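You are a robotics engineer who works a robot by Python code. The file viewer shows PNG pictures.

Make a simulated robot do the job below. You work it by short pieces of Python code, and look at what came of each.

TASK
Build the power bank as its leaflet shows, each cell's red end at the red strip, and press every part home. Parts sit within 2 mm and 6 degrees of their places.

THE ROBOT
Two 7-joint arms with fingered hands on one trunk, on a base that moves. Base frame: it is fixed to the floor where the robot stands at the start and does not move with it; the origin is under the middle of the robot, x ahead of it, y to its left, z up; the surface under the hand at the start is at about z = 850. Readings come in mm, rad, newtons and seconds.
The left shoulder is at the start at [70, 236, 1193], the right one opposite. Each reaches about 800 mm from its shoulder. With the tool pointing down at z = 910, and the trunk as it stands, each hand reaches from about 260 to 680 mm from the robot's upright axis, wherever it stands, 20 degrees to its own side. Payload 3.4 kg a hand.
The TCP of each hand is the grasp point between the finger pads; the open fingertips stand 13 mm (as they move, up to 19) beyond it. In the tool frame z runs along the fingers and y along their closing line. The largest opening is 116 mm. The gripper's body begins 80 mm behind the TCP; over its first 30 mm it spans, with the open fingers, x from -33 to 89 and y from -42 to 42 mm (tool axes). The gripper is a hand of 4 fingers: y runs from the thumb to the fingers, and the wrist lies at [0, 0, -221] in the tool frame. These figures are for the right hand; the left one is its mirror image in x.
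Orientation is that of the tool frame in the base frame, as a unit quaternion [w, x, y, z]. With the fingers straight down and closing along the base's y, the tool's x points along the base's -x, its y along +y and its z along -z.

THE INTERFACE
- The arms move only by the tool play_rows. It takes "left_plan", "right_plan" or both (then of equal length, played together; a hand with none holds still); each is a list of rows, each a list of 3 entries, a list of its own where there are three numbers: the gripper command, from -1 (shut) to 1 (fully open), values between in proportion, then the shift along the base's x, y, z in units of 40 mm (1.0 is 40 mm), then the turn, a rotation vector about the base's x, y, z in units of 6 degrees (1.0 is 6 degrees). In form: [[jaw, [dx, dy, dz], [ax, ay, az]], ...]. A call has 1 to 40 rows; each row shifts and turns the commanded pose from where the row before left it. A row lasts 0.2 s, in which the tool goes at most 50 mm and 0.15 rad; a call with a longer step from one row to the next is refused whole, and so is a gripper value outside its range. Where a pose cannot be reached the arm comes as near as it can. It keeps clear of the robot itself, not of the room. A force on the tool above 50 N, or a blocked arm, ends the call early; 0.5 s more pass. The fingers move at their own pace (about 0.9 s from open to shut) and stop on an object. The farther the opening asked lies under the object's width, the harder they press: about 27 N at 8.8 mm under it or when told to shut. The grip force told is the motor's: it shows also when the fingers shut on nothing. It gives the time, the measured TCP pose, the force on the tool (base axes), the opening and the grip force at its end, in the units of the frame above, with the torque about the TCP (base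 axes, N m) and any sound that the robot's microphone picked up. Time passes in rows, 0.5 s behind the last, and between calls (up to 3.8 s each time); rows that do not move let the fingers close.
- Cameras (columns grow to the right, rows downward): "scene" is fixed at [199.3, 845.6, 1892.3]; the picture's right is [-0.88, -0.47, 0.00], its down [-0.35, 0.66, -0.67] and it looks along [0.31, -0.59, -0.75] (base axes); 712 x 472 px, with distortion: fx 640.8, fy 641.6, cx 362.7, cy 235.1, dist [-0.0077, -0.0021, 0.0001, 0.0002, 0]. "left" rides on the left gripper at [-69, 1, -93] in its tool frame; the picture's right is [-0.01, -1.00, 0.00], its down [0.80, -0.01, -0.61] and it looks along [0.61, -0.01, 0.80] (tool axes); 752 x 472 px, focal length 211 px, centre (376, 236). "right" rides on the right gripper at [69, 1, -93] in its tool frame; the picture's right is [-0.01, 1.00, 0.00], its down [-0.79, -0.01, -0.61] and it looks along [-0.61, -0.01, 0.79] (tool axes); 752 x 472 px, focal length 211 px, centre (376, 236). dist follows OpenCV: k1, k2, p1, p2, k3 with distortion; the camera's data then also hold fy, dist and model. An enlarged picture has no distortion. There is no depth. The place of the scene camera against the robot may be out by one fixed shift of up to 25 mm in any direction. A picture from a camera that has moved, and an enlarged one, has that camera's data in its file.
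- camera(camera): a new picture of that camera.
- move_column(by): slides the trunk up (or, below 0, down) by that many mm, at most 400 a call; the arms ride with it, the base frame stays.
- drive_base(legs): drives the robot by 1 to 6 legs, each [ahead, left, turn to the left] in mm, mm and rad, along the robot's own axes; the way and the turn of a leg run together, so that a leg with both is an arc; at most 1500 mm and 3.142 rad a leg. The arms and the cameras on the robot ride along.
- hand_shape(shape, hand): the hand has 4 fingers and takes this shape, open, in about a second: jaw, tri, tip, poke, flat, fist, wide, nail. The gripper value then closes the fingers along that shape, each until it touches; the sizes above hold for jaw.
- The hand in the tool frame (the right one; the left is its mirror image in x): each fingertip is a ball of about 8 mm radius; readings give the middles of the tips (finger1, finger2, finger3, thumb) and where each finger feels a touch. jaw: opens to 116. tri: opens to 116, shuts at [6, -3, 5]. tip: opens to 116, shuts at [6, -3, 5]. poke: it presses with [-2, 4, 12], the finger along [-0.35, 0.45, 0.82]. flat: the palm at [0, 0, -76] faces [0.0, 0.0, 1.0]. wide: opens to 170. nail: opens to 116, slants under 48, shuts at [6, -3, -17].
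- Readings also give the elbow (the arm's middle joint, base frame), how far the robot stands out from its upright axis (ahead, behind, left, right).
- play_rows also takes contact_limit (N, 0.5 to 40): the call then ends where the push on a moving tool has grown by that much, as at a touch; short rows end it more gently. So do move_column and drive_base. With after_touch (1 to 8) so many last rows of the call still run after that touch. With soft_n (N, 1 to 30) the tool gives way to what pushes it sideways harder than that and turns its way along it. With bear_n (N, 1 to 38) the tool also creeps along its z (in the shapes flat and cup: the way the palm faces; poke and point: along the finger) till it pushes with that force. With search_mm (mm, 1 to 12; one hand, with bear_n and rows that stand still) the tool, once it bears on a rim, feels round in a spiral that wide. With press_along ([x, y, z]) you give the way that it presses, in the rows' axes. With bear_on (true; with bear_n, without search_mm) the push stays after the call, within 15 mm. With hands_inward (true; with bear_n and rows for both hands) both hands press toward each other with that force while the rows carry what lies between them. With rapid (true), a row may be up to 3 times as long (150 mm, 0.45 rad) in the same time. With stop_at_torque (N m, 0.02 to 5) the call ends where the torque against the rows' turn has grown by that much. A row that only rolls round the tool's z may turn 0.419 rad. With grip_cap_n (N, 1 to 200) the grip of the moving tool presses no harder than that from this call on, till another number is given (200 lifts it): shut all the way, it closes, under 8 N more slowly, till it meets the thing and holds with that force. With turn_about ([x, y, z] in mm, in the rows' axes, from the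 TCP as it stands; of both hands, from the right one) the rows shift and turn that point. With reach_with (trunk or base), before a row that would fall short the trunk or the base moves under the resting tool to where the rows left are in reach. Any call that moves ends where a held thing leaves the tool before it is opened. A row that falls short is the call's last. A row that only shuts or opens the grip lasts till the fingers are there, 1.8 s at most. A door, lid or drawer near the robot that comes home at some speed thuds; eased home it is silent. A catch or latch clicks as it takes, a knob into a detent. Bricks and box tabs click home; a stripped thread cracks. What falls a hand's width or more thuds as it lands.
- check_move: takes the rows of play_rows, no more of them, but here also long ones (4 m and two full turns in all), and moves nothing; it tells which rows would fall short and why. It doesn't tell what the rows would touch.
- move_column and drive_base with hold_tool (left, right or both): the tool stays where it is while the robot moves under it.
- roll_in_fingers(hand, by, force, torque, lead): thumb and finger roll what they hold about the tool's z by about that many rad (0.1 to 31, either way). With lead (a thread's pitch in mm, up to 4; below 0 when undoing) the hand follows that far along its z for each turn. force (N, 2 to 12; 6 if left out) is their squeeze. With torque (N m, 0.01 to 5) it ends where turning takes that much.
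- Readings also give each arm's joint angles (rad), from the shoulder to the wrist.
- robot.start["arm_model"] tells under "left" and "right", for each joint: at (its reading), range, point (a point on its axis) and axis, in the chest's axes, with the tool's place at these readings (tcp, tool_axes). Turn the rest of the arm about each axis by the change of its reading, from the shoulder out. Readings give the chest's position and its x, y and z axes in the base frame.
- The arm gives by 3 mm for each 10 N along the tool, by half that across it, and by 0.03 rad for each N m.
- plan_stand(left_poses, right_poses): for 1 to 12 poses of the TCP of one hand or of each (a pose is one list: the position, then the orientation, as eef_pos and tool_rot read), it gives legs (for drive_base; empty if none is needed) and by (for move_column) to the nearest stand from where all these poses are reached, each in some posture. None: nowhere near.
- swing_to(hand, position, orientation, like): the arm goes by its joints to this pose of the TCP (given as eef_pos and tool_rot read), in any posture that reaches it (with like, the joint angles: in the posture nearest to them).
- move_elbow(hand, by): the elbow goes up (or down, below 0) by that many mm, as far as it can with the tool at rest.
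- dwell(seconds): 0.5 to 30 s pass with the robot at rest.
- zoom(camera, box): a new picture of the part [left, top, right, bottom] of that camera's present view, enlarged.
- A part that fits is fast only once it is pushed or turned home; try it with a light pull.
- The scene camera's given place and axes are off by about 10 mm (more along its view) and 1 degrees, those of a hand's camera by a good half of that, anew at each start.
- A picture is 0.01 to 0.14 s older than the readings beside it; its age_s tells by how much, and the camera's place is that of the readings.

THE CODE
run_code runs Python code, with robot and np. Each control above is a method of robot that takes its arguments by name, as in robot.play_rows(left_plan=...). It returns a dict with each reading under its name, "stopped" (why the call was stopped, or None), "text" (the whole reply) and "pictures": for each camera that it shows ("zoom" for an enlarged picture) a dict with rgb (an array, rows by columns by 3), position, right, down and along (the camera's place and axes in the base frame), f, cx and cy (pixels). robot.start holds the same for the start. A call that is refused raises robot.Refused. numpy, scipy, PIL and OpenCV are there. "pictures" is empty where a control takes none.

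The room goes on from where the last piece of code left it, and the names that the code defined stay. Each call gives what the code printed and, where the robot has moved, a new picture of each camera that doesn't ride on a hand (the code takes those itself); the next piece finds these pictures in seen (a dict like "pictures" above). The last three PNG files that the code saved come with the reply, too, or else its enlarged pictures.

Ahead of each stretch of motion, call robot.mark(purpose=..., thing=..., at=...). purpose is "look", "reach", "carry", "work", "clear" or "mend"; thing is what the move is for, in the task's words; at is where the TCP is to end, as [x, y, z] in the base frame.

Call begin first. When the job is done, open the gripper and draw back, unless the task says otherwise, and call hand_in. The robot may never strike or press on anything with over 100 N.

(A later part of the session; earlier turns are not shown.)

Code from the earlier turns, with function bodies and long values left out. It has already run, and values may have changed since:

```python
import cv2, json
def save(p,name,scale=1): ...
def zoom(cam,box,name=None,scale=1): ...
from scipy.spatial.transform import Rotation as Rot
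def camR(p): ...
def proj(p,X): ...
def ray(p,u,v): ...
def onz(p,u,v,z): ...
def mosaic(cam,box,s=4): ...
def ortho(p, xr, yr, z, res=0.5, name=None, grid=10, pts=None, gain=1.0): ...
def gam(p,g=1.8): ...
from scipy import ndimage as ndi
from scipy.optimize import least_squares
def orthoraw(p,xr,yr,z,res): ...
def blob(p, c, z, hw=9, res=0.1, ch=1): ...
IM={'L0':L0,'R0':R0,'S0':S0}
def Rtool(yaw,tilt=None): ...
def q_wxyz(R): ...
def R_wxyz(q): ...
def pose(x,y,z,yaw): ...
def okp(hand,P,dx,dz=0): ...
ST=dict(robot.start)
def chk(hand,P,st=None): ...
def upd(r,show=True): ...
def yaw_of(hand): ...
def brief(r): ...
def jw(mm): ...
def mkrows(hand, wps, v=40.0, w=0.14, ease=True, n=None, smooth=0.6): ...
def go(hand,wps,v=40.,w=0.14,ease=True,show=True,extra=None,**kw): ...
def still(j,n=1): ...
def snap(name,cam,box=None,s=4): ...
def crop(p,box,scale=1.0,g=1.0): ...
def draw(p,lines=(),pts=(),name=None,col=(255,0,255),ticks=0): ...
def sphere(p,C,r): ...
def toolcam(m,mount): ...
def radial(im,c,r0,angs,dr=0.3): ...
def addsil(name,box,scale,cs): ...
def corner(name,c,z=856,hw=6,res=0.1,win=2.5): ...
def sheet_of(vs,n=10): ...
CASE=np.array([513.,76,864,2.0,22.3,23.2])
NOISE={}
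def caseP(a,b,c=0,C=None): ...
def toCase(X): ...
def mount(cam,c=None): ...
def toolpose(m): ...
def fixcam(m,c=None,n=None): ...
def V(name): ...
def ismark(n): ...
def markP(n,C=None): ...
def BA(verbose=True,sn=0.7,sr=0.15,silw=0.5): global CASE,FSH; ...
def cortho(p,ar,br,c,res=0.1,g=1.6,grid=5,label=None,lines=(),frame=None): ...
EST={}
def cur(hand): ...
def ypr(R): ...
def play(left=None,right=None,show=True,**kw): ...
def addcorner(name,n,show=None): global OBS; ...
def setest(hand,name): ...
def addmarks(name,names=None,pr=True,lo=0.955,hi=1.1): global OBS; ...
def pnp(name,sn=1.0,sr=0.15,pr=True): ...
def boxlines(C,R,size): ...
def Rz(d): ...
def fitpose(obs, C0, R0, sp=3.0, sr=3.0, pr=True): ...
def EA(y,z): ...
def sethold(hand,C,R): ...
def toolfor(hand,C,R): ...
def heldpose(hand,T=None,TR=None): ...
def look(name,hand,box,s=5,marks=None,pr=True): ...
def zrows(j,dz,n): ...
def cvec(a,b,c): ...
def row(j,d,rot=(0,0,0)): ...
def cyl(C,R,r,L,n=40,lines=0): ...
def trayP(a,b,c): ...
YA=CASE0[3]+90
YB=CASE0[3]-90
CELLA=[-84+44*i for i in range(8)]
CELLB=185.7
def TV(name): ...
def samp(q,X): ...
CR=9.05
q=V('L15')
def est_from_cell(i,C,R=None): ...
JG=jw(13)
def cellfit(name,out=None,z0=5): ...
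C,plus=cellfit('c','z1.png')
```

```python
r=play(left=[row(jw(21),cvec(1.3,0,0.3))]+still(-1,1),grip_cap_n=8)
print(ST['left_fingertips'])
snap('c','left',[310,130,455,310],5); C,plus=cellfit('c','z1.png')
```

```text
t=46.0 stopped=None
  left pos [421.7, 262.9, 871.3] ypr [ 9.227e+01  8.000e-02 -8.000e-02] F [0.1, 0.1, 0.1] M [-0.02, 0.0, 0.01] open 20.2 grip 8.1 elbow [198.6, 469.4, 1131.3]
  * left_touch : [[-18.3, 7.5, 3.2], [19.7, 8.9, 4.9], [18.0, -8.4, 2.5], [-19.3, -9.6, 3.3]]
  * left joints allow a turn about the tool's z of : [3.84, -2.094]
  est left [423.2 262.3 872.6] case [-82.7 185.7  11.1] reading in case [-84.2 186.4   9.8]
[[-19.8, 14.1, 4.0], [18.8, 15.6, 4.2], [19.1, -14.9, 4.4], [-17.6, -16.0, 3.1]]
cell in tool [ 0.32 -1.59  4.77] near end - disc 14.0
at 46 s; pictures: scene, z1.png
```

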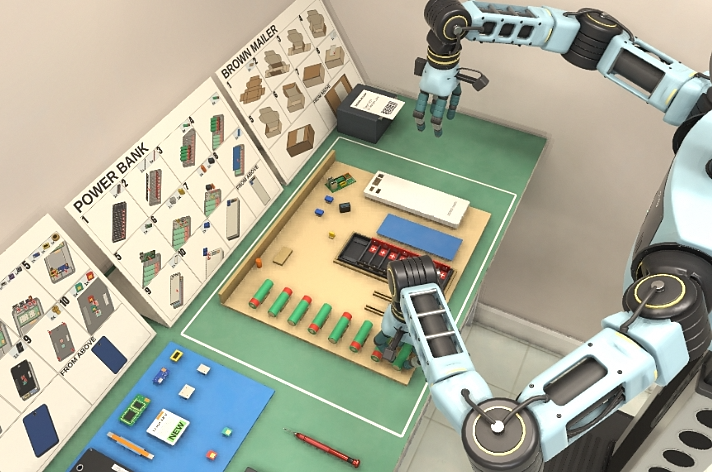

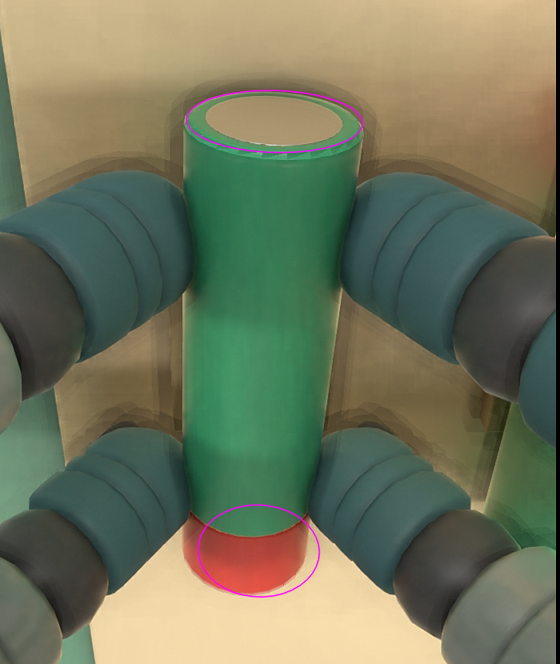

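```python
def cellfit(name,out=None,z0=5,zfix=None):
    q=TV(name); c=q['position']
    xs=np.arange(-46,-20,0.1); ys=np.arange(-14,14,0.1); Y,X=np.meshgrid(ys,xs)
    im=ndi.gaussian_filter(samp(q,np.stack([X,Y,np.full_like(X,z0)],-1)),(1,1,0))
    green=(im[...,1]>im[...,0]*1.07)&(im[...,1]>im[...,2]*1.15)
    green=ndi.binary_closing(green,iterations=2)
    holes=ndi.binary_fill_holes(green)&~green
    holes&=~(im[...,0]>im[...,1]*1.7)
    lab,n=ndi.label(ndi.binary_opening(holes,iterations=3))
    if n==0: print('no disc'); save(im.astype(np.uint8),'z1.png',3); return None,None
    k=np.argmax(ndi.sum(holes,lab,range(1,n+1)))+1; mm=lab==k
    yy=Y[mm]; wd=yy.max()-yy.min(); yc=(yy.max()+yy.min())/2
    col=mm[:,np.argmin(abs(ys-yc))]; x1,x2=xs[col].min(),xs[col].max()
    t1,t2=(x1-c[0])/(z0-c[2]),(x2-c[0])/(z0-c[2]); tn=2/(1/t1+1/t2)
    plus=wd<11
    def edge(P,sel=None):
        pr=samp(q,P); g=np.linalg.norm(np.gradient(ndi.gaussian_filter1d(np.log(pr+12),3,axis=0),axis=0),axis=1)
        if sel is not None: g[~sel]=0
        return np.argmax(g)
    xs2=np.arange(22,40,0.05); yf=0
    for it in range(2):
        xf=np.median([xs2[edge(np.c_[xs2,np.full_like(xs2,yf+d),np.full_like(xs2,z0-CR)],xs2>27.5)] for d in (-.8,0,.8)])
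        y2=np.arange(-11,11,0.05); P=np.c_[np.full_like(y2,xf-3.5),y2,np.full_like(y2,z0-CR)]
        yf=(y2[edge(P,(y2>yf+3)&(y2<yf+9))]+y2[edge(P,(y2<yf-3)&(y2>yf-9))])/2
    tf=(xf-c[0])/(z0-CR-c[2]); Lv=64.75 if plus else 64.2
    h=(Lv+tf*(CR-0.2))/(tf-tn)
    if zfix is not None: print('  (free z %.2f)'%(c[2]+h)); h=zfix-c[2]
    xn=c[0]+tn*h; z=c[2]+h
    yn=c[1]+(yc-c[1])*h/(z0-c[2]); yf=c[1]+(yf-c[1])*h/(z0-c[2])
    C=np.array([xn+32.5,(yn+yf)/2,z]); yaw=np.degrees((yf-yn)/64)
    print('cell in tool',np.round(C,2),'yaw %.2f'%yaw,'near end','+' if plus else '-','disc %.1f'%wd)
    if out: draw(crop(q,[q['cx']-300,q['cy']-480,q['cx']+400,q['cy']+350],0.8,1.2),cyl(C,Rz(90+yaw),CR,65),name=out)
    return C,yaw
C,cy=cellfit('c')
def bayA(i): return (i-3.5)*CASE[4]
def Rtilt(yaw,th): return Rot.from_rotvec(np.radians(th)*cvec(0,1,0))*Rtool(yaw)
def tool_for_cell(P,yaw,th,C,cy):
    R=Rtilt(yaw,th)*Rz(-cy); return P-R.apply(C),R
est_from_cell(0,C)
T,R=tool_for_cell(caseP(bayA(0)+3,0,34),YA,15,C,0.5*cy)
robot.mark(purpose='carry',thing='cell 1',at=(T-[0,0,13]).tolist())
p0=cur('left')[0]
go('left',[(p0+[0,0,38],None,None),(T+[0,0,12],R,None),(T,R,None)],v=28,extra=still(-1))
q=look('L16','left',[176,0,752,330],4)
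save(gam(IM['L16'],1.3),'l.png',0.6)
snap('c','left',[310,130,455,310],5); C,cy=cellfit('c','z1.png')
```

```text
cell in tool [ 0.27 -0.52  4.54] yaw 1.89 near end - disc 14.2
t=48.5 stopped=None
  left pos [438.3, 77.0, 900.8] ypr [92.89 -0.38 14.94] F [-0.2, 0.1, -0.4] M [0.0, -0.04, 0.02] open 20.1 grip 7.8 elbow [312.6, 324.8, 1105.9]
  * left_touch : [[-18.1, 8.3, 2.7], [19.3, 8.9, 3.6], [17.6, -9.1, 3.0], [-18.9, -9.9, 2.7]]
  * left joints allow a turn about the tool's z of : [4.014, -1.92]
  est left [438.2  77.3 900. ] case [-73.9   0.3  38.5] reading in case [-73.9   0.   39.3]
L16 p1(0.99 [0.9 1.6]) p6X(0.85 [1.7 1.3]) p7X(0.51 [2.7 1.3]) m0X(0.56 [0.9 3.8]) m1X(0.95 [0.9 2. ]) m2(0.96 [0.8 1.9]) m3(0.97 [0.8 1.5]) m4(0.97 [0.8 1.5]) m5(0.97 [0.8 1.5]) m6(0.97 [0.8 1.5])
L16 n 6 rms 0.097 vision [-73.36  -2.07  38.28] [92.87 -0.41 15.01] camdata [-72.46  -0.47  38.03] reading [-73.86   0.    39.33]
cell in tool [ 0.26 -0.51  4.56] yaw 1.74 near end - disc 14.0
at 49 s; pictures: scene, l.png, z1.png
```

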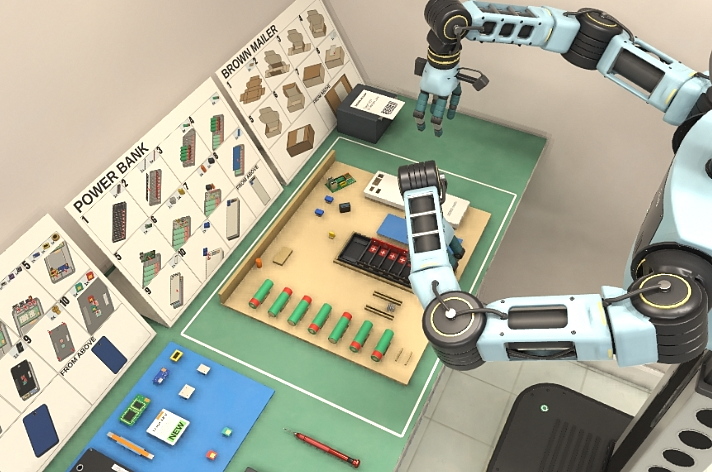

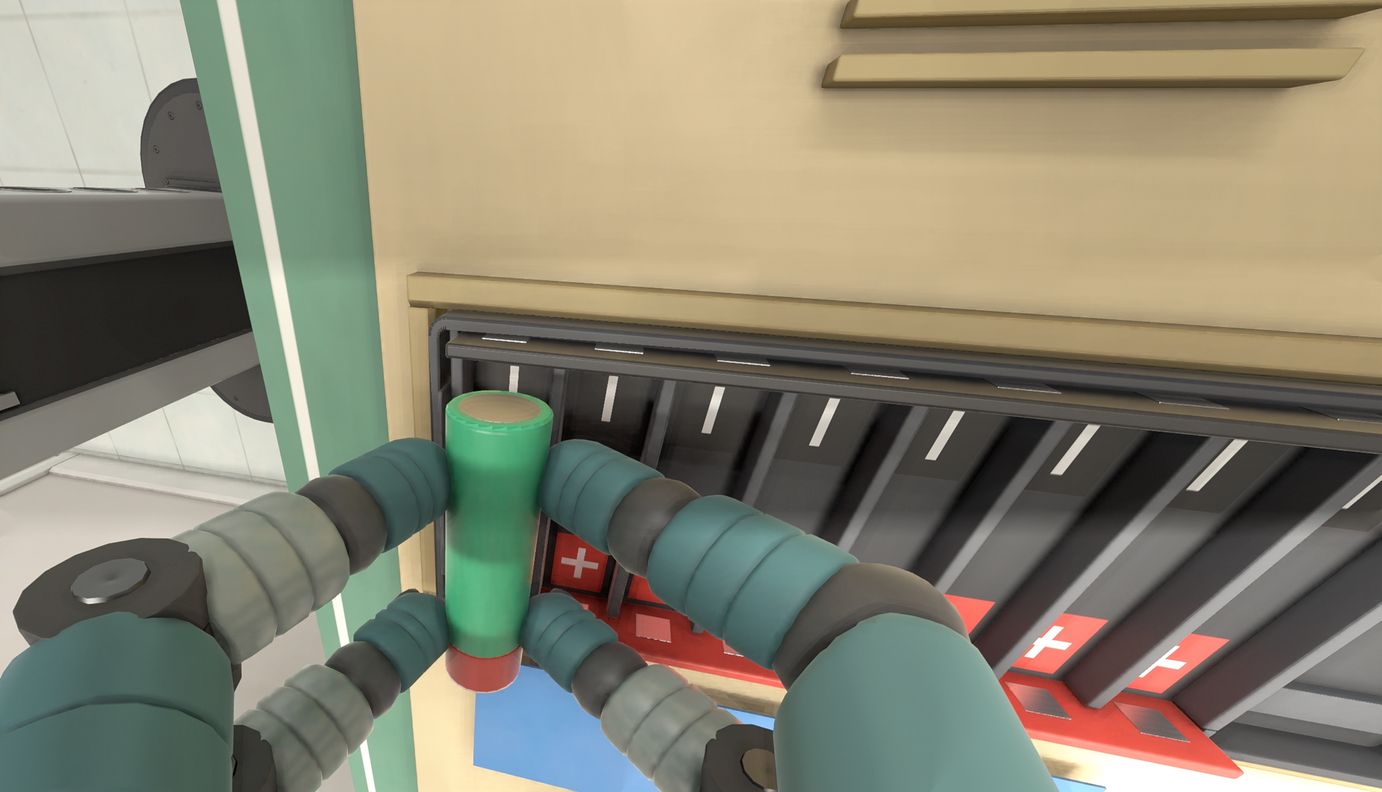

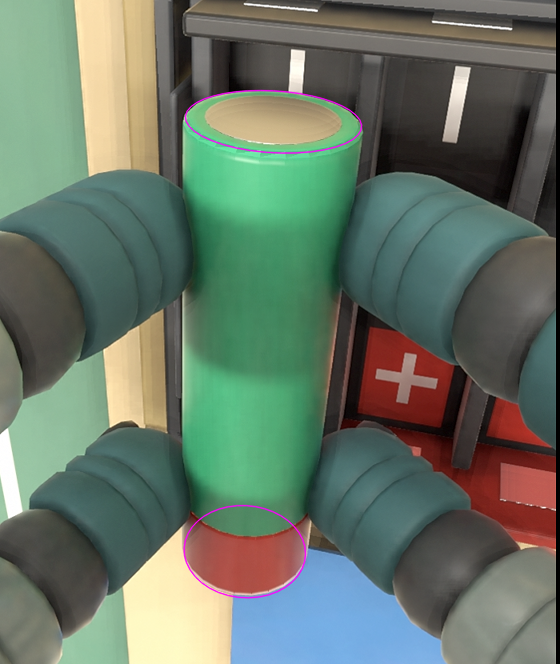

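```python
print('cell in case',np.round(toCase(q['T']+q['TR'].apply(C)),2))
SL=[[(-87.65,s*b),(87.65,s*b)] for s in (1,-1) for b in (33.5,36)]
save(np.hstack([cortho(q,[-105,100],[-50,50],20,0.18,label='c=20',lines=SL),cortho(q,[-105,100],[-50,50],0,0.18,label='c=0')]),'z1.png')
```

```text
cell in case [-74.05  -2.31  33.74]
at 49 s; pictures: z1.png
```

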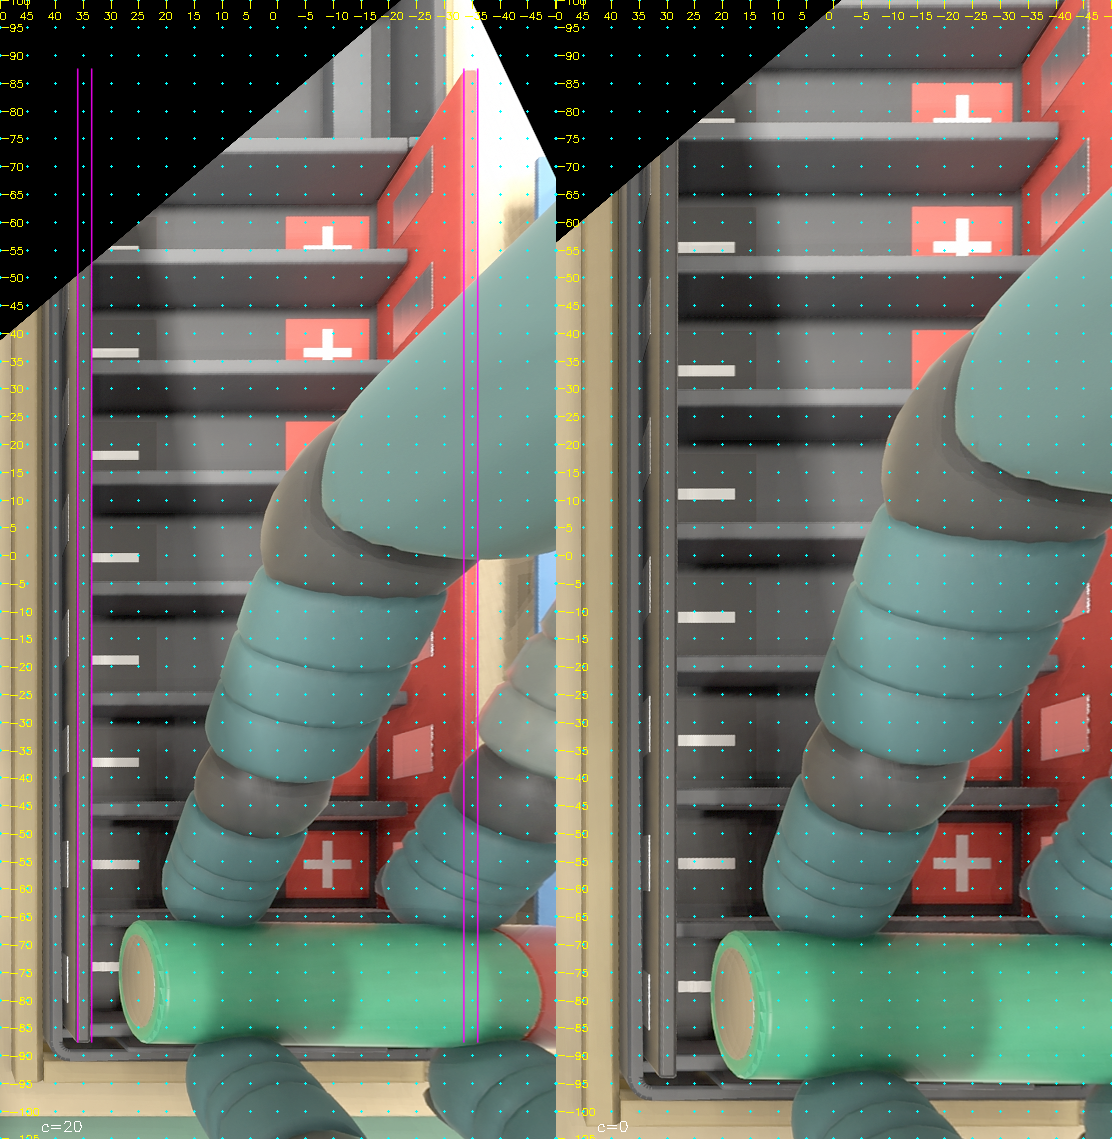

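```python
def lower_cell(i,yaw,C,cy,c_rel=21.0):
    T1,R=tool_for_cell(caseP(bayA(i)+3,0,31),yaw,15,C,cy); T2,_=tool_for_cell(caseP(bayA(i)+3,0,c_rel),yaw,15,C,cy)
    rows=mkrows('left',[(T1,R,None)],v=2.2,ease=False)+zrows(-1,T2[2]-T1[2],3)
    return play(left=rows,contact_limit=3)
r=lower_cell(0,YA,C,cy)
q=look('L17','left',[276,0,752,330],4,pr=False)
print('cell in case',np.round(toCase(q['T']+q['TR'].apply(C)),2))
save(gam(IM['L17'],1.3),'l.png',0.6)
```

```text
t=50.2 stopped=None
  left pos [438.1, 79.4, 887.7] ypr [93.79 -0.42 15.03] F [0.2, 0.2, 0.3] M [0.02, -0.03, 0.02] open 19.5 grip 7.9 elbow [311.9, 327.8, 1099.8]
  * left_touch : [[-17.9, 7.9, 3.1], [18.5, 8.9, 3.9], [17.5, -9.4, 2.4], [-18.8, -9.8, 4.3]]
  * left joints allow a turn about the tool's z of : [4.014, -1.92]
  est left [438.2  77.2 887. ] case [-73.9   0.2  25.5] reading in case [-74.    2.4  26.2]
Traceback (most recent call last):
  File "code32", line 16, in look
    snap(name,hand,box,s); addmarks(name,marks,pr); q=pnp(name); setest(hand,name); return q
                                                      ~~~^^^^^^
  File "code29", line 23, in pnp
    s=least_squares(f,NOISE.get(name,np.zeros(6)),loss='soft_l1',f_scale=2); NOISE[name]=s.x; q=V(name)
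  File "code29", line 20, in f
    q=fixcam(m,n=n); e=(proj(q,X)-uv)/q['f']*((X-q['position'])@q['along'])[:,None]
                        ~~~~^^^^^
  File "code7", line 6, in proj
    X=np.asarray(X,float); c=(X-p['position'])@camR(p).T
                              ~^~~~~~~~~~~~~~
ValueError: operands could not be broadcast together with shapes (0,) (3,)
at 50 s; pictures: scene, 635_zoom.png, 636_zoom.png, 637_zoom.png
```

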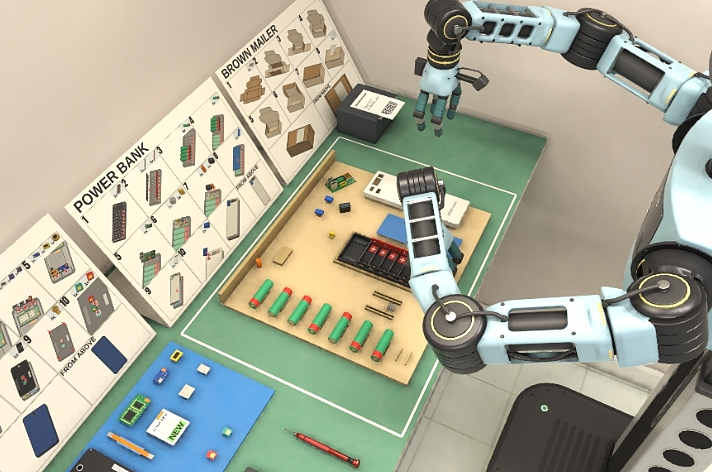

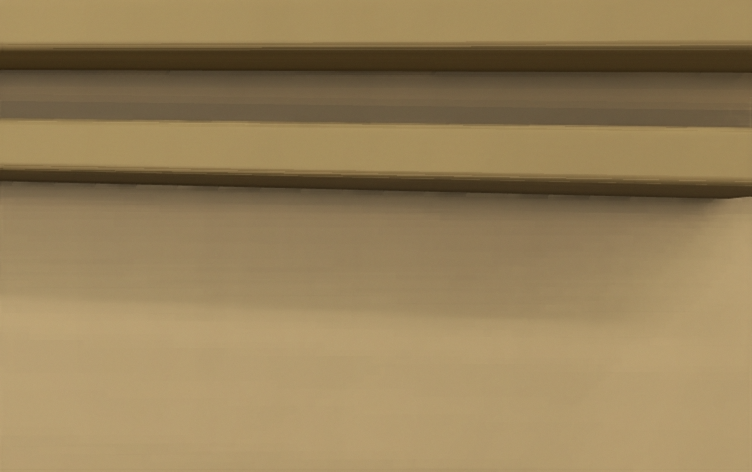

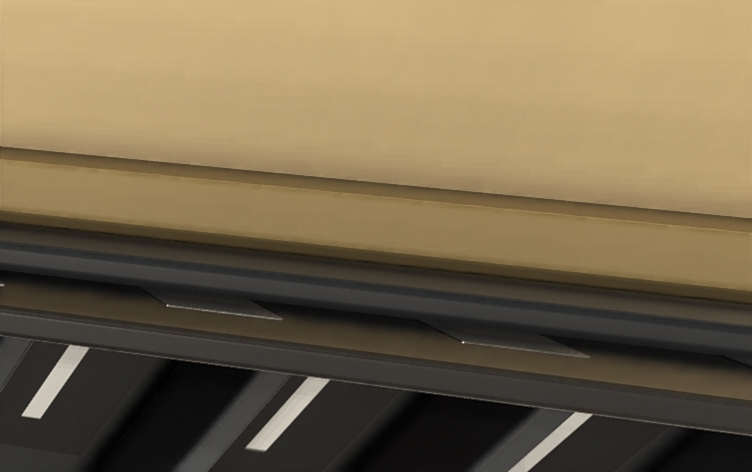

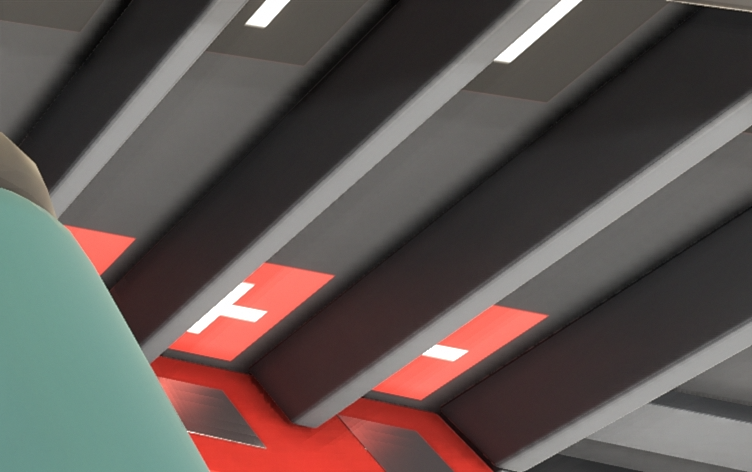

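```python
r=play(left=still(jw(23),1))
print(ST['left_fingertips'])
m=snap('c','left',[276,90,500,330],4); save(gam(m,1.3),'l.png',0.8)
```

```text
t=51.0 stopped=None
  left pos [438.1, 79.4, 887.9] ypr [93.79 -0.42 15.03] F [0.0, 0.4, -0.8] M [0.06, 0.0, 0.0] open 22.6 grip 0.1 elbow [311.9, 327.8, 1099.8]
  * left_mean force : [0.01, 0.25, -0.19]
  * right_mean force : [-0.03, -0.13, -0.2]
  * left joints allow a turn about the tool's z of : [4.014, -1.92]
  est left [438.2  77.2 887. ] case [-73.9   0.2  25.5] reading in case [-74.    2.4  26.4]
[[-18.5, 15.9, 3.8], [18.7, 17.4, 3.7], [19.4, -17.3, 3.5], [-18.8, -17.4, 3.2]]
at 51 s; pictures: scene, l.png
```

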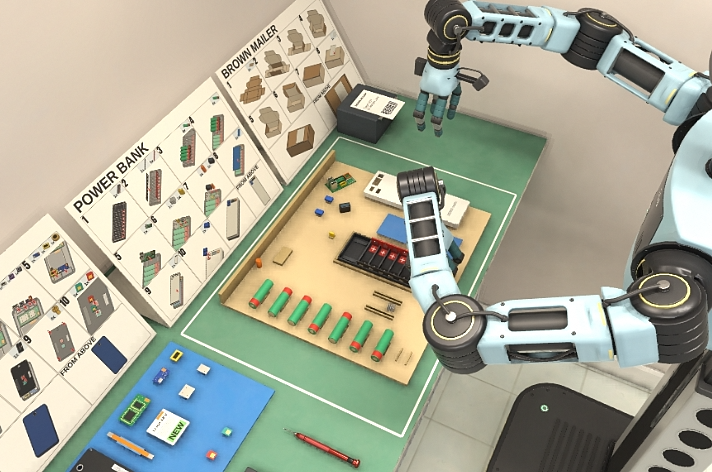

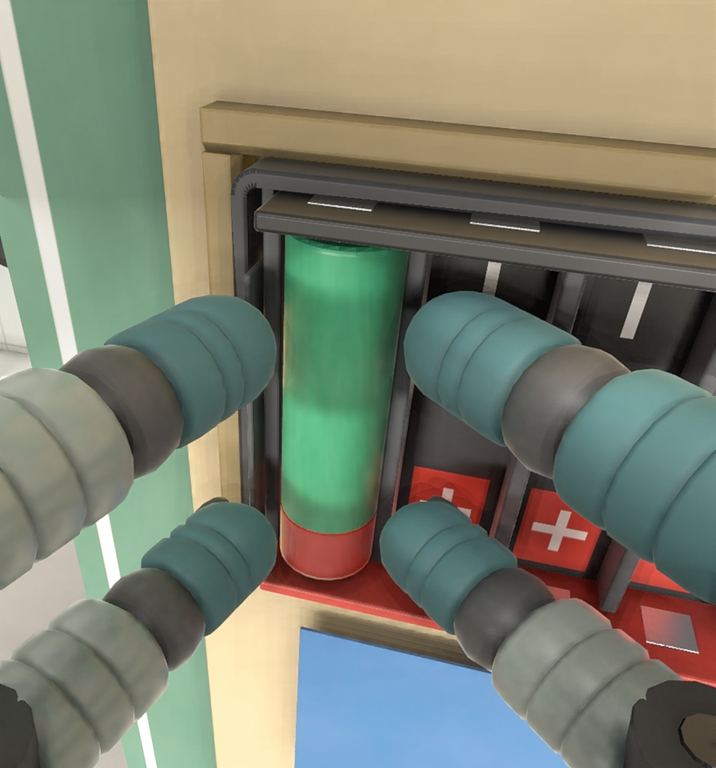

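```python
JP=jw(2)
def press_cell(i,dz=8.5,lim=12):
    robot.mark(purpose='work',thing='cell %d'%(i+1),at=caseP(bayA(i)+5,0,27).tolist())
    p0=cur('left')[0]; d=caseP(bayA(i)+4.5,0,31.5)-p0
    e0=cur('left')
    r=play(left=[row(jw(16),d*0.7),row(JP,d*0.3)]+zrows(JP,-dz,3)+still(JP,1),grip_cap_n=8)
    EST['left']=(p0+d-[0,0,dz],e0[1])
    return r
r=press_cell(0); print(ST['left_fingertips'])
m=snap('c','left',[276,90,500,330],4); save(gam(m,1.3),'l.png',0.8)
```

```text
t=52.8 stopped=None
  left pos [440.1, 78.3, 886.4] ypr [93.69 -0.49 15.1 ] F [0.4, 0.4, 5.9] M [-0.04, 0.03, -0.06] open 0.1 grip 5.2 elbow [310.9, 326.6, 1098.9]
  * left_touch : [[-17.0, 5.3, 10.0], [20.3, 6.5, 9.8], None, [-19.7, -4.5, 11.1]]
  * left joints allow a turn about the tool's z of : [4.014, -1.92]
  * heard : snap
  est left [439.   77.  884.5] case [-73.1  -0.   23. ] reading in case [-72.    1.2  24.9]
[[-19.5, 7.8, 4.2], [19.2, 7.9, 3.7], [19.7, -6.1, 4.6], [-19.2, -6.8, 4.0]]
at 53 s; pictures: scene, l.png
```

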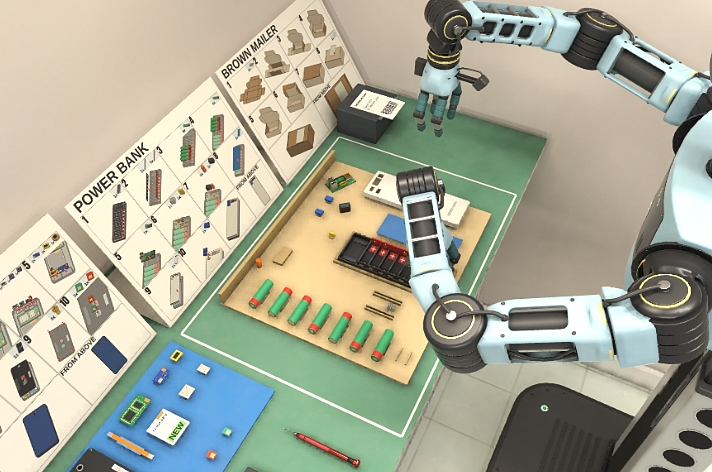

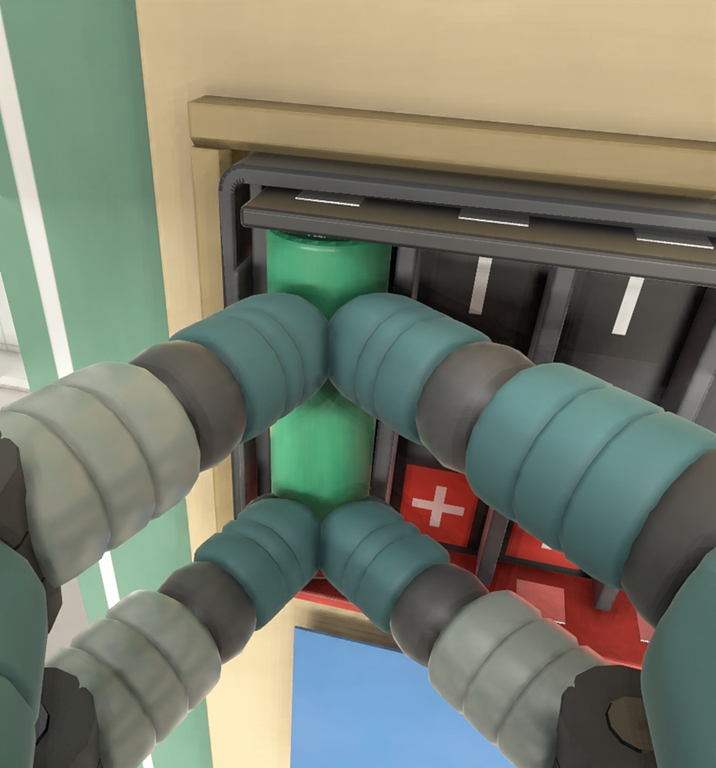

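```python
FILLED=1
def mark_samples():
    S=[]
    for i in range(FILLED,8):
        a0=bayA(i); b0=CASE[5]
        for b in np.linspace(-4.2,4.2,6):
            for s in (1,-1): S.append((a0+s*1.0,b0+b,s,0))
        for s in (1,-1):
            for da in (-0.4,0,0.4): S.append((a0+da,b0+s*5,0,s))
        for s in (1,-1):
            for t in (-4.2,-3,-2,2,3,4.2): S.append((a0+s*1.1,-b0+t,s,0)); S.append((a0+t,-b0+s*1.1,0,s))
            for d in (-0.4,0.4): S.append((a0+s*5,-b0+d,s,0)); S.append((a0+d,-b0+s*5,0,s))
    return np.array(S,float)
def unocc(camc,P):
    ok=np.ones(len(P),bool)
    for h in (3,6,8.7):
        Q=P+(camc-P)*(h/camc[2]); d=np.abs((Q[:,0]/CASE[4]+0.5)%1-0.5)*CASE[4]; ok&=d>2.0
    Q=P+(camc-P)*(20/camc[2]); ok&=np.abs(Q[:,1])<33.0
    return ok
def locate(name,pr=True,sn=1.2,sr=0.15,out=None):
    m=IM[name]; n=np.zeros(6); S=mark_samples()
    for rng in (3.5,1.5,0.7):
        q=fixcam(m,n=n); ok=unocc(toCase(q['position']),np.c_[S[:,:2],np.zeros(len(S))]); s=S[ok]
        t=np.arange(-rng-0.8,rng+0.8,0.05)
        P=caseP(s[:,0,None]+s[:,2,None]*t,s[:,1,None]+s[:,3,None]*t,0)
        uv=proj(q,P); H,W=q['rgb'].shape[:2]; ins=(uv[...,0].min(1)>1)&(uv[...,1].min(1)>1)&(uv[...,0].max(1)<W-1)&(uv[...,1].max(1)<H-1)
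        g=ndi.gaussian_filter1d(samp(q,P).min(2),2,axis=1); d=-np.gradient(g,axis=1); d[:,:14]=0; d[:,-14:]=0
        k=d.argmax(1); I=np.arange(len(s)); gi=g[I,np.maximum(k-12,0)]; go_=g[I,np.minimum(k+12,len(t)-1)]
        good=ins&(gi>1.5*go_+25)
        if good.sum()<6: print('too few',good.sum()); return None
        U=uv[I,k][good]; s=s[good]
        dirs=np.c_[(U[:,0]-q['cx'])/q['f'],(U[:,1]-q['cy'])/q['f'],np.ones(len(U))]
        def f(n,det=False):
            q=fixcam(m,n=n); D=dirs@camR(q); X=toCase(q['position']+D*((CASE[2]-q['position'][2])/D[:,2])[:,None])
            e=(X[:,0]-s[:,0])*s[:,2]+(X[:,1]-s[:,1])*s[:,3]
            if det: return e
            return np.r_[e/0.25,n[:3]/sn,n[3:]/sr]
        n=least_squares(f,n,loss='cauchy',f_scale=1.0 if rng<3 else 2.5).x
    e=f(n,True); NOISE[name]=n; q=V(name)
    if pr: print(name,'edges a/b',int(((abs(e)<.3)&(s[:,2]!=0)).sum()),int(((abs(e)<.3)&(s[:,3]!=0)).sum()),'of',len(e),'vision',np.round(toCase(q['T']),2),np.round(ypr(q['TR']),2),'camdata',np.round(toCase(toolpose(m)[0]),2),'reading',np.round(toCase(m['tcp']),2))
    return q
for k in ('L16','L17','L14'): q=locate(k)
q=V('L17'); print('cell in case',np.round(toCase(q['T']+q['TR'].apply(C)),2))
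```

```text
L16 edges a/b 100 51 of 151 vision [-73.34  -1.88  38.36] [92.83 -0.44 15.06] camdata [-72.46  -0.47  38.03] reading [-73.86   0.    39.33]
L17 edges a/b 85 48 of 134 vision [-73.61   0.79  26.41] [93.75 -0.45 15.12] camdata [-74.02   1.51  25.17] reading [-73.98   2.41  26.23]
L14 edges a/b 152 128 of 282 vision [ -2.95 -21.96  33.97] [ 1.98  0.12 -0.14] camdata [ -3.   -22.02  34.6 ] reading [ -2.87 -22.29  33.83]
cell in case [-74.3    0.55  21.87]
at 53 s; pictures: none, as the robot has not moved
```

```python
def fitlook(name,hand='left',box=[176,0,752,330],s=4):
    snap(name,hand,box,s); q=locate(name)
    if q is not None: setest(hand,name)
    return q
def pick_cell(i,yaw,lift=24):
    G=trayP(CELLA[i],CELLB,14.0)
    robot.mark(purpose='reach',thing='cell %d'%(i+1),at=(G-[0,0,3]).tolist())
    p0=cur('left')[0]
    rows=mkrows('left',[(p0+[0,0,lift],None,None),(G+[0,0,34],yaw,jw(27)),(G,yaw,None)],v=30,w=0.14)+still(jw(27))
    play(left=rows)
    snap('c','left',[310,130,455,310],5); C,cy=cellfit('c','z1.png',z0=7.5)
    return C,cy
def grip_cell(i,yaw,C,cy):
    assert abs(C[1])<4 and abs(C[0])<5 and 4<C[2]<12
    R=Rtool(yaw)*Rz(-cy) if abs(cy)<1.5 else cur('left')[1]
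    EST['left']=(trayP(CELLA[i],CELLB,6.1)-R.apply(C),R)
    go('left',[(trayP(CELLA[i],CELLB,10.7),yaw,jw(23))],v=4,extra=still(-1,1),grip_cap_n=8)
    snap('c','left',[310,130,455,310],5); C,cy=cellfit('c','z2.png')
    assert 2.5<C[2]<6.2 and 17<ST['left_opening']<24
    est_from_cell(i,C)
    return C,cy
def carry_cell(i,y0,y1,C,cy):
    T,R=tool_for_cell(caseP(bayA(i)+3,0,34.5),y1,15,C,cy)
    robot.mark(purpose='carry',thing='cell %d'%(i+1),at=(T-[0,0,13]).tolist())
    p0=cur('left')[0]; a=p0+[0,0,38]; b=T+[0,0,12]
    w=[(a,None,None)]
    if abs(y1-y0)>90: w.append(((a+b)/2+[0,0,5],Rtilt((y0+y1)/2,7.5),None))
    go('left',w+[(b,R,None),(T,R,None)],v=28,extra=still(-1))
    q=fitlook('H%d'%i,box=[176,0,752,330] if y1>0 else [0,0,576,330])
    save(gam(IM['H%d'%i],1.3),'l.png',0.55)
    snap('c','left',[310,130,455,310],5); C2,cy2=cellfit('c','z3.png')
    if q is not None and C2 is not None: print('cell in case',np.round(toCase(q['T']+q['TR'].apply(C2)),2))
    return C2,cy2
C,cy=pick_cell(1,YA)
C,cy=grip_cell(1,YA,C,cy)
```

```text
t=55.5 stopped=None
  left pos [463.6, 266.8, 875.9] ypr [91.94  0.16  0.  ] F [1.1, 1.1, 0.7] M [0.05, 0.03, -0.02] open 28.5 grip 0.0 elbow [226.8, 453.8, 1128.7]
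  * left joints allow a turn about the tool's z of : [3.665, -2.269]
  est left [465.9 263.7 875.5] case [-40.  185.7  14. ] reading in case [-42.2 188.8  14.4]
cell in tool [ 1.94 -0.34  9.1 ] yaw 0.14 near end + disc 7.7
t=57.3 stopped=None
  left pos [465.8, 263.2, 872.2] ypr [91.95  0.16  0.16] F [-0.6, -0.6, 0.7] M [0.0, 0.01, 0.02] open 15.2 grip 7.3 elbow [222.5, 449.6, 1125.0]
  * left_touch : [[-19.0, 11.1, 5.7], [18.1, 9.4, 5.1], [19.6, -8.9, 4.6], [-19.4, -9.5, 3.6]]
  * left joints allow a turn about the tool's z of : [3.665, -2.269]
  est left [465.9 263.7 872.2] case [-40.  185.7  10.7] reading in case [-40.1 185.2  10.7]
cell in tool [-0.22  0.55  4.34] yaw -0.13 near end + disc 8.0
Traceback (most recent call last):
  File "code61", line 36, in <module>
    C,cy=grip_cell(1,YA,C,cy)
         ~~~~~~~~~^^^^^^^^^^^
  File "code61", line 20, in grip_cell
    assert 2.5<C[2]<6.2 and 17<ST['left_opening']<24
           ^^^^^^^^^^^^^^^^^^^^^^^^^^^^^^^^^^^^^^^^^
AssertionError
at 57 s; pictures: scene, z1.png, z2.png
```

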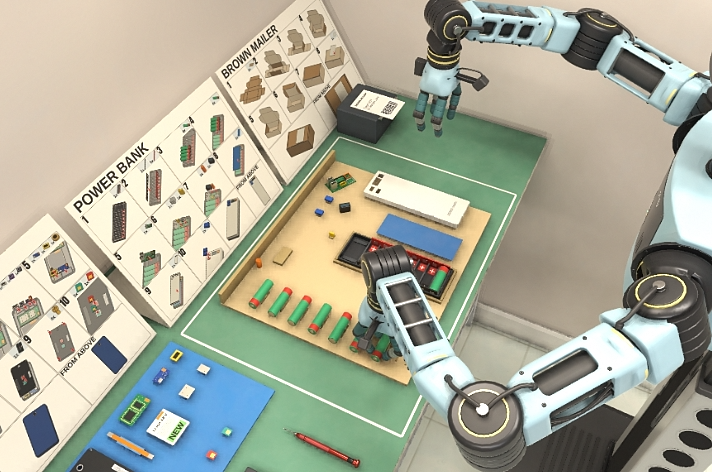

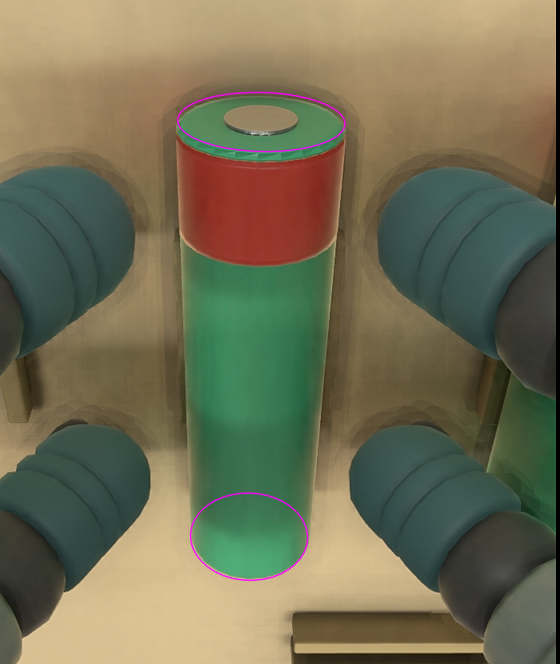

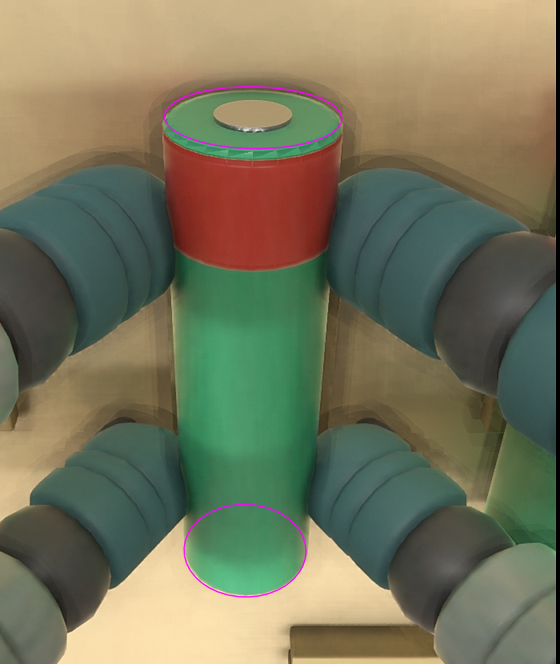

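```python
def grip_cell(i,yaw,C,cy):
    assert abs(C[1])<4 and abs(C[0])<5 and 4<C[2]<12
    R=Rtool(yaw)*Rz(-cy) if abs(cy)<1.5 else cur('left')[1]
    EST['left']=(trayP(CELLA[i],CELLB,6.1)-R.apply(C),R)
    go('left',[(trayP(CELLA[i],CELLB,10.7),yaw,jw(23))],v=4,extra=still(-1,1),grip_cap_n=8)
    snap('c','left',[310,130,455,310],5); C,cy=cellfit('c','z2.png')
    assert 2.5<C[2]<6.2 and 13<np.abs(np.array(ST['left_fingertips'])[:,1]).mean()<18
    est_from_cell(i,C)
    return C,cy
snap('c','left',[310,130,455,310],5); C,cy=cellfit('c'); est_from_cell(1,C)
C,cy=carry_cell(1,YA,YB,C,cy)
```

```text
cell in tool [-0.22  0.55  4.34] yaw -0.13 near end + disc 8.0
t=63.1 stopped=None
  left pos [460.8, 77.6, 899.9] ypr [-8.837e+01  5.000e-02 -1.511e+01] F [0.9, 0.5, -0.5] M [-0.02, 0.0, -0.06] open 14.5 grip 7.9 elbow [323.2, 314.0, 1122.3]
  * left_touch : [[-18.9, 10.1, 5.7], [18.4, 10.0, 5.0], [19.4, -8.9, 4.2], [-18.9, -9.0, 3.9]]
  * left joints allow a turn about the tool's z of : [0.873, -5.061]
  est left [460.3  78.  900.3] case [-51.8   0.2  38.8] reading in case [-51.4  -0.2  38.4]
H1 edges a/b 118 97 of 217 vision [-52.17  -0.52  38.88] [-88.43  -0.19 -15.06] camdata [-52.91   0.8   38.04] reading [-51.36  -0.15  38.43]
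cell in tool [-0.29  0.44  4.4 ] yaw 0.04 near end + disc 8.0
cell in case [-52.89  -0.83  34.51]
at 63 s; pictures: scene, l.png, z3.png
```

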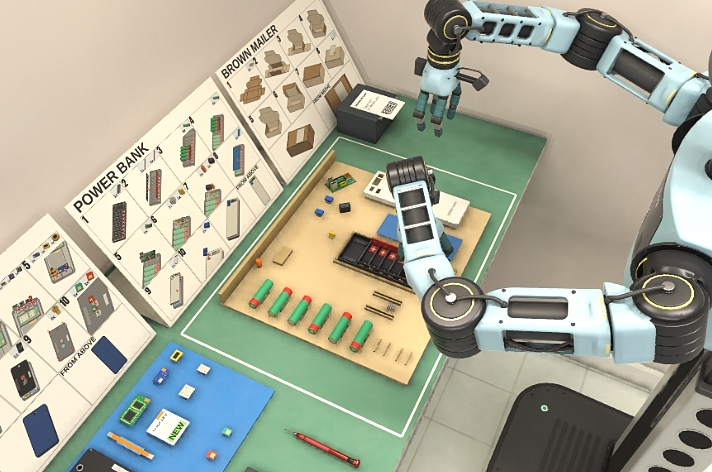

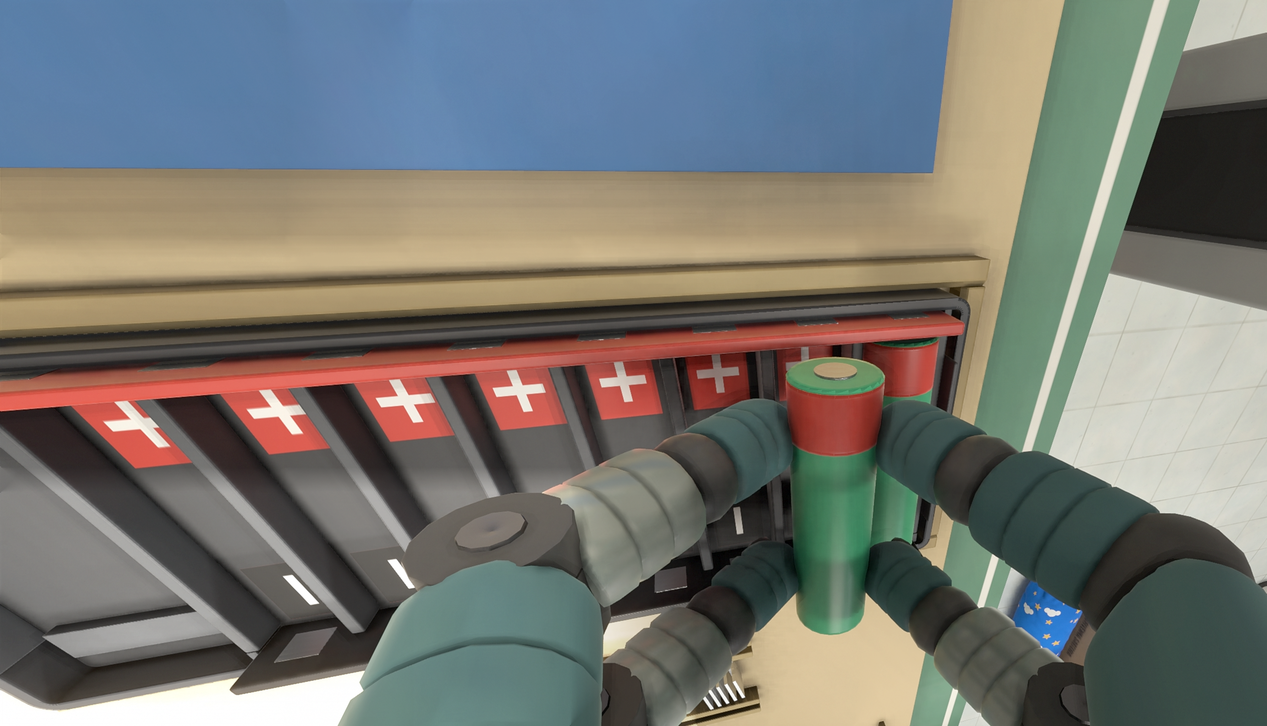

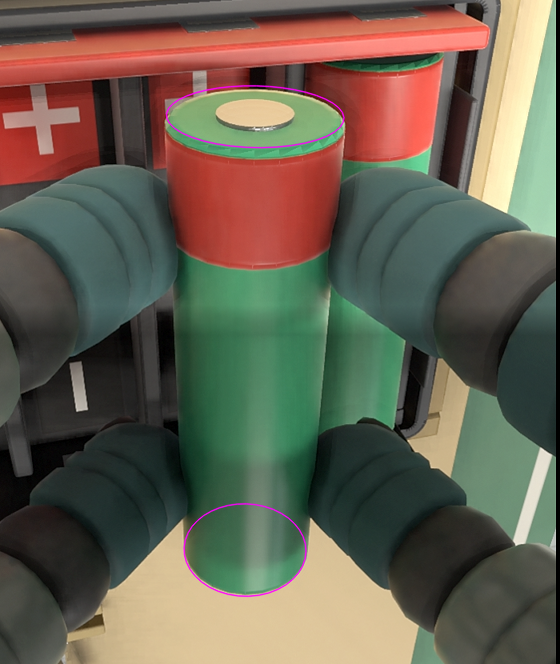

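```python
def drop_cell(i,yaw,C,cy):
    r=lower_cell(i,yaw,C,cy)
    if r['stopped']: 
        m=snap('c','left',[250,90,500,330],4); save(gam(m,1.3),'l.png',0.8); return False
    r=play(left=still(jw(23),1))
    m=snap('c','left',[250,90,500,330],4); save(gam(m,1.3),'l.png',0.8); return True
print(drop_cell(1,YB,C,cy))
```

```text
t=64.5 stopped=None
  left pos [460.3, 77.6, 886.8] ypr [-8.780e+01  5.000e-02 -1.504e+01] F [0.0, -0.5, -0.7] M [0.0, 0.0, 0.01] open 14.5 grip 8.1 elbow [318.5, 313.7, 1120.2]
  * left_touch : [[-19.4, 10.0, 5.4], [18.5, 9.1, 5.5], [18.8, -9.3, 4.0], [-19.3, -9.3, 4.1]]
  * left joints allow a turn about the tool's z of : [0.873, -5.236]
  est left [460.4  78.  886.8] case [-51.7   0.3  25.4] reading in case [-51.9  -0.1  25.3]
t=65.5 stopped=None
  left pos [460.4, 77.8, 886.9] ypr [-87.81   0.12 -14.96] F [0.1, -0.4, -0.2] M [0.02, 0.03, 0.0] open 21.5 grip 0.1 elbow [318.5, 313.7, 1120.2]
  * left_mean force : [-0.24, 0.07, 0.05]
  * right_mean force : [0.2, -0.23, 0.04]
  * left joints allow a turn about the tool's z of : [0.873, -5.236]
  est left [460.4  78.  886.8] case [-51.7   0.3  25.4] reading in case [-51.8   0.1  25.4]
True
at 66 s; pictures: scene, l.png
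```

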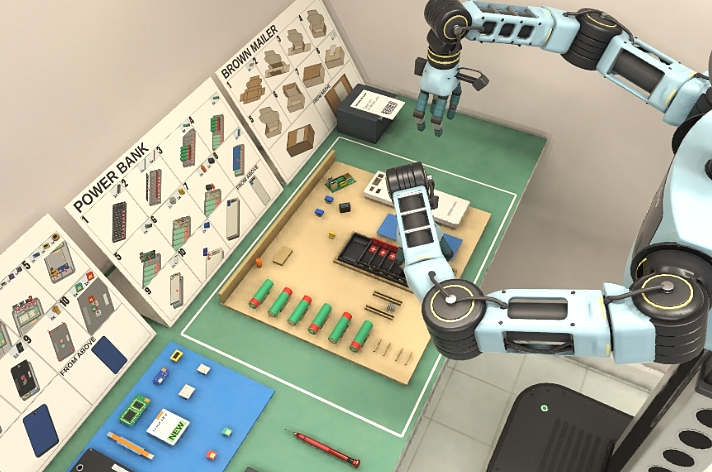

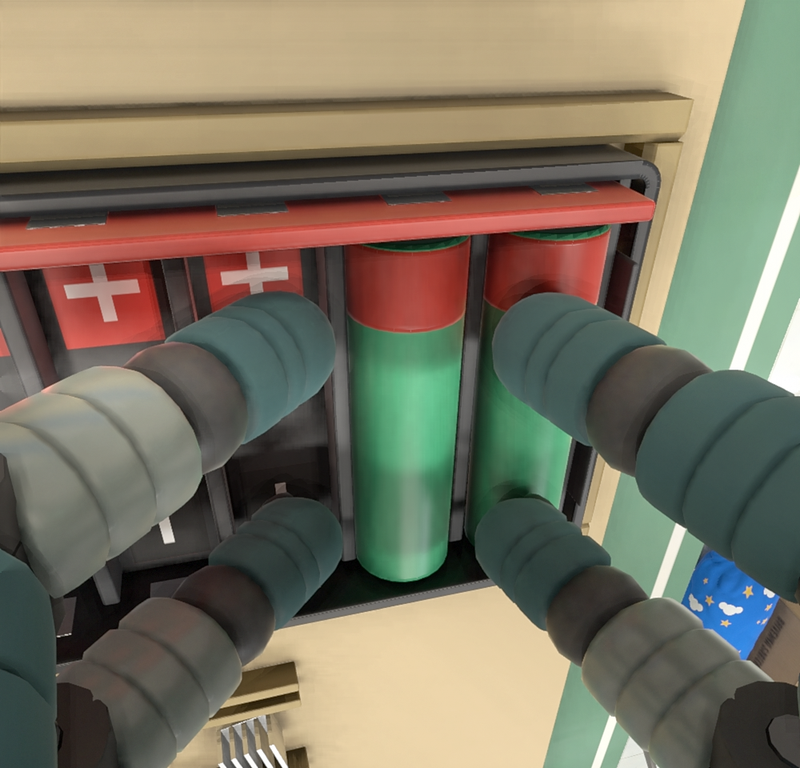

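```python
r=press_cell(1,9.5); FILLED=2
assert 'snap' in str(r.get('heard'))
C,cy=pick_cell(2,YB)
C,cy=grip_cell(2,YB,C,cy)
C,cy=carry_cell(2,YB,YA,C,cy)
```

```text
t=67.1 stopped=None
  left pos [461.7, 78.4, 887.0] ypr [-87.81   0.12 -14.96] F [0.6, 0.1, 8.3] M [-0.03, 0.01, -0.01] open 0.0 grip 5.0 elbow [320.9, 315.5, 1114.8]
  * left_touch : [[-17.9, 5.4, 10.8], [19.0, 5.0, 10.7], [18.3, -4.4, 10.5], [-19.1, -5.0, 11.0]]
  * left joints allow a turn about the tool's z of : [0.873, -5.061]
  * heard : snap
  est left [461.2  77.8 883.5] case [-50.9   0.   22. ] reading in case [-50.4   0.6  25.5]
t=69.5 stopped=None
  left pos [510.1, 267.4, 874.5] ypr [-8.773e+01  8.000e-02  8.000e-02] F [-0.1, 0.2, -0.5] M [0.0, 0.0, 0.03] open 25.7 grip 0.1 elbow [255.4, 433.3, 1130.6]
  * left joints allow a turn about the tool's z of : [0.524, -5.76]
  est left [509.9 265.2 875.5] case [  4.  185.7  14. ] reading in case [  4.3 187.9  13. ]
no disc
Traceback (most recent call last):
  File "code64", line 5, in <module>
    C,cy=grip_cell(2,YB,C,cy)
         ~~~~~~~~~^^^^^^^^^^^
  File "code62", line 3, in grip_cell
    assert abs(C[1])<4 and abs(C[0])<5 and 4<C[2]<12
               ~^^^
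TypeError: 'NoneType' object is not subscriptable
at 69 s; pictures: scene, z1.png
```

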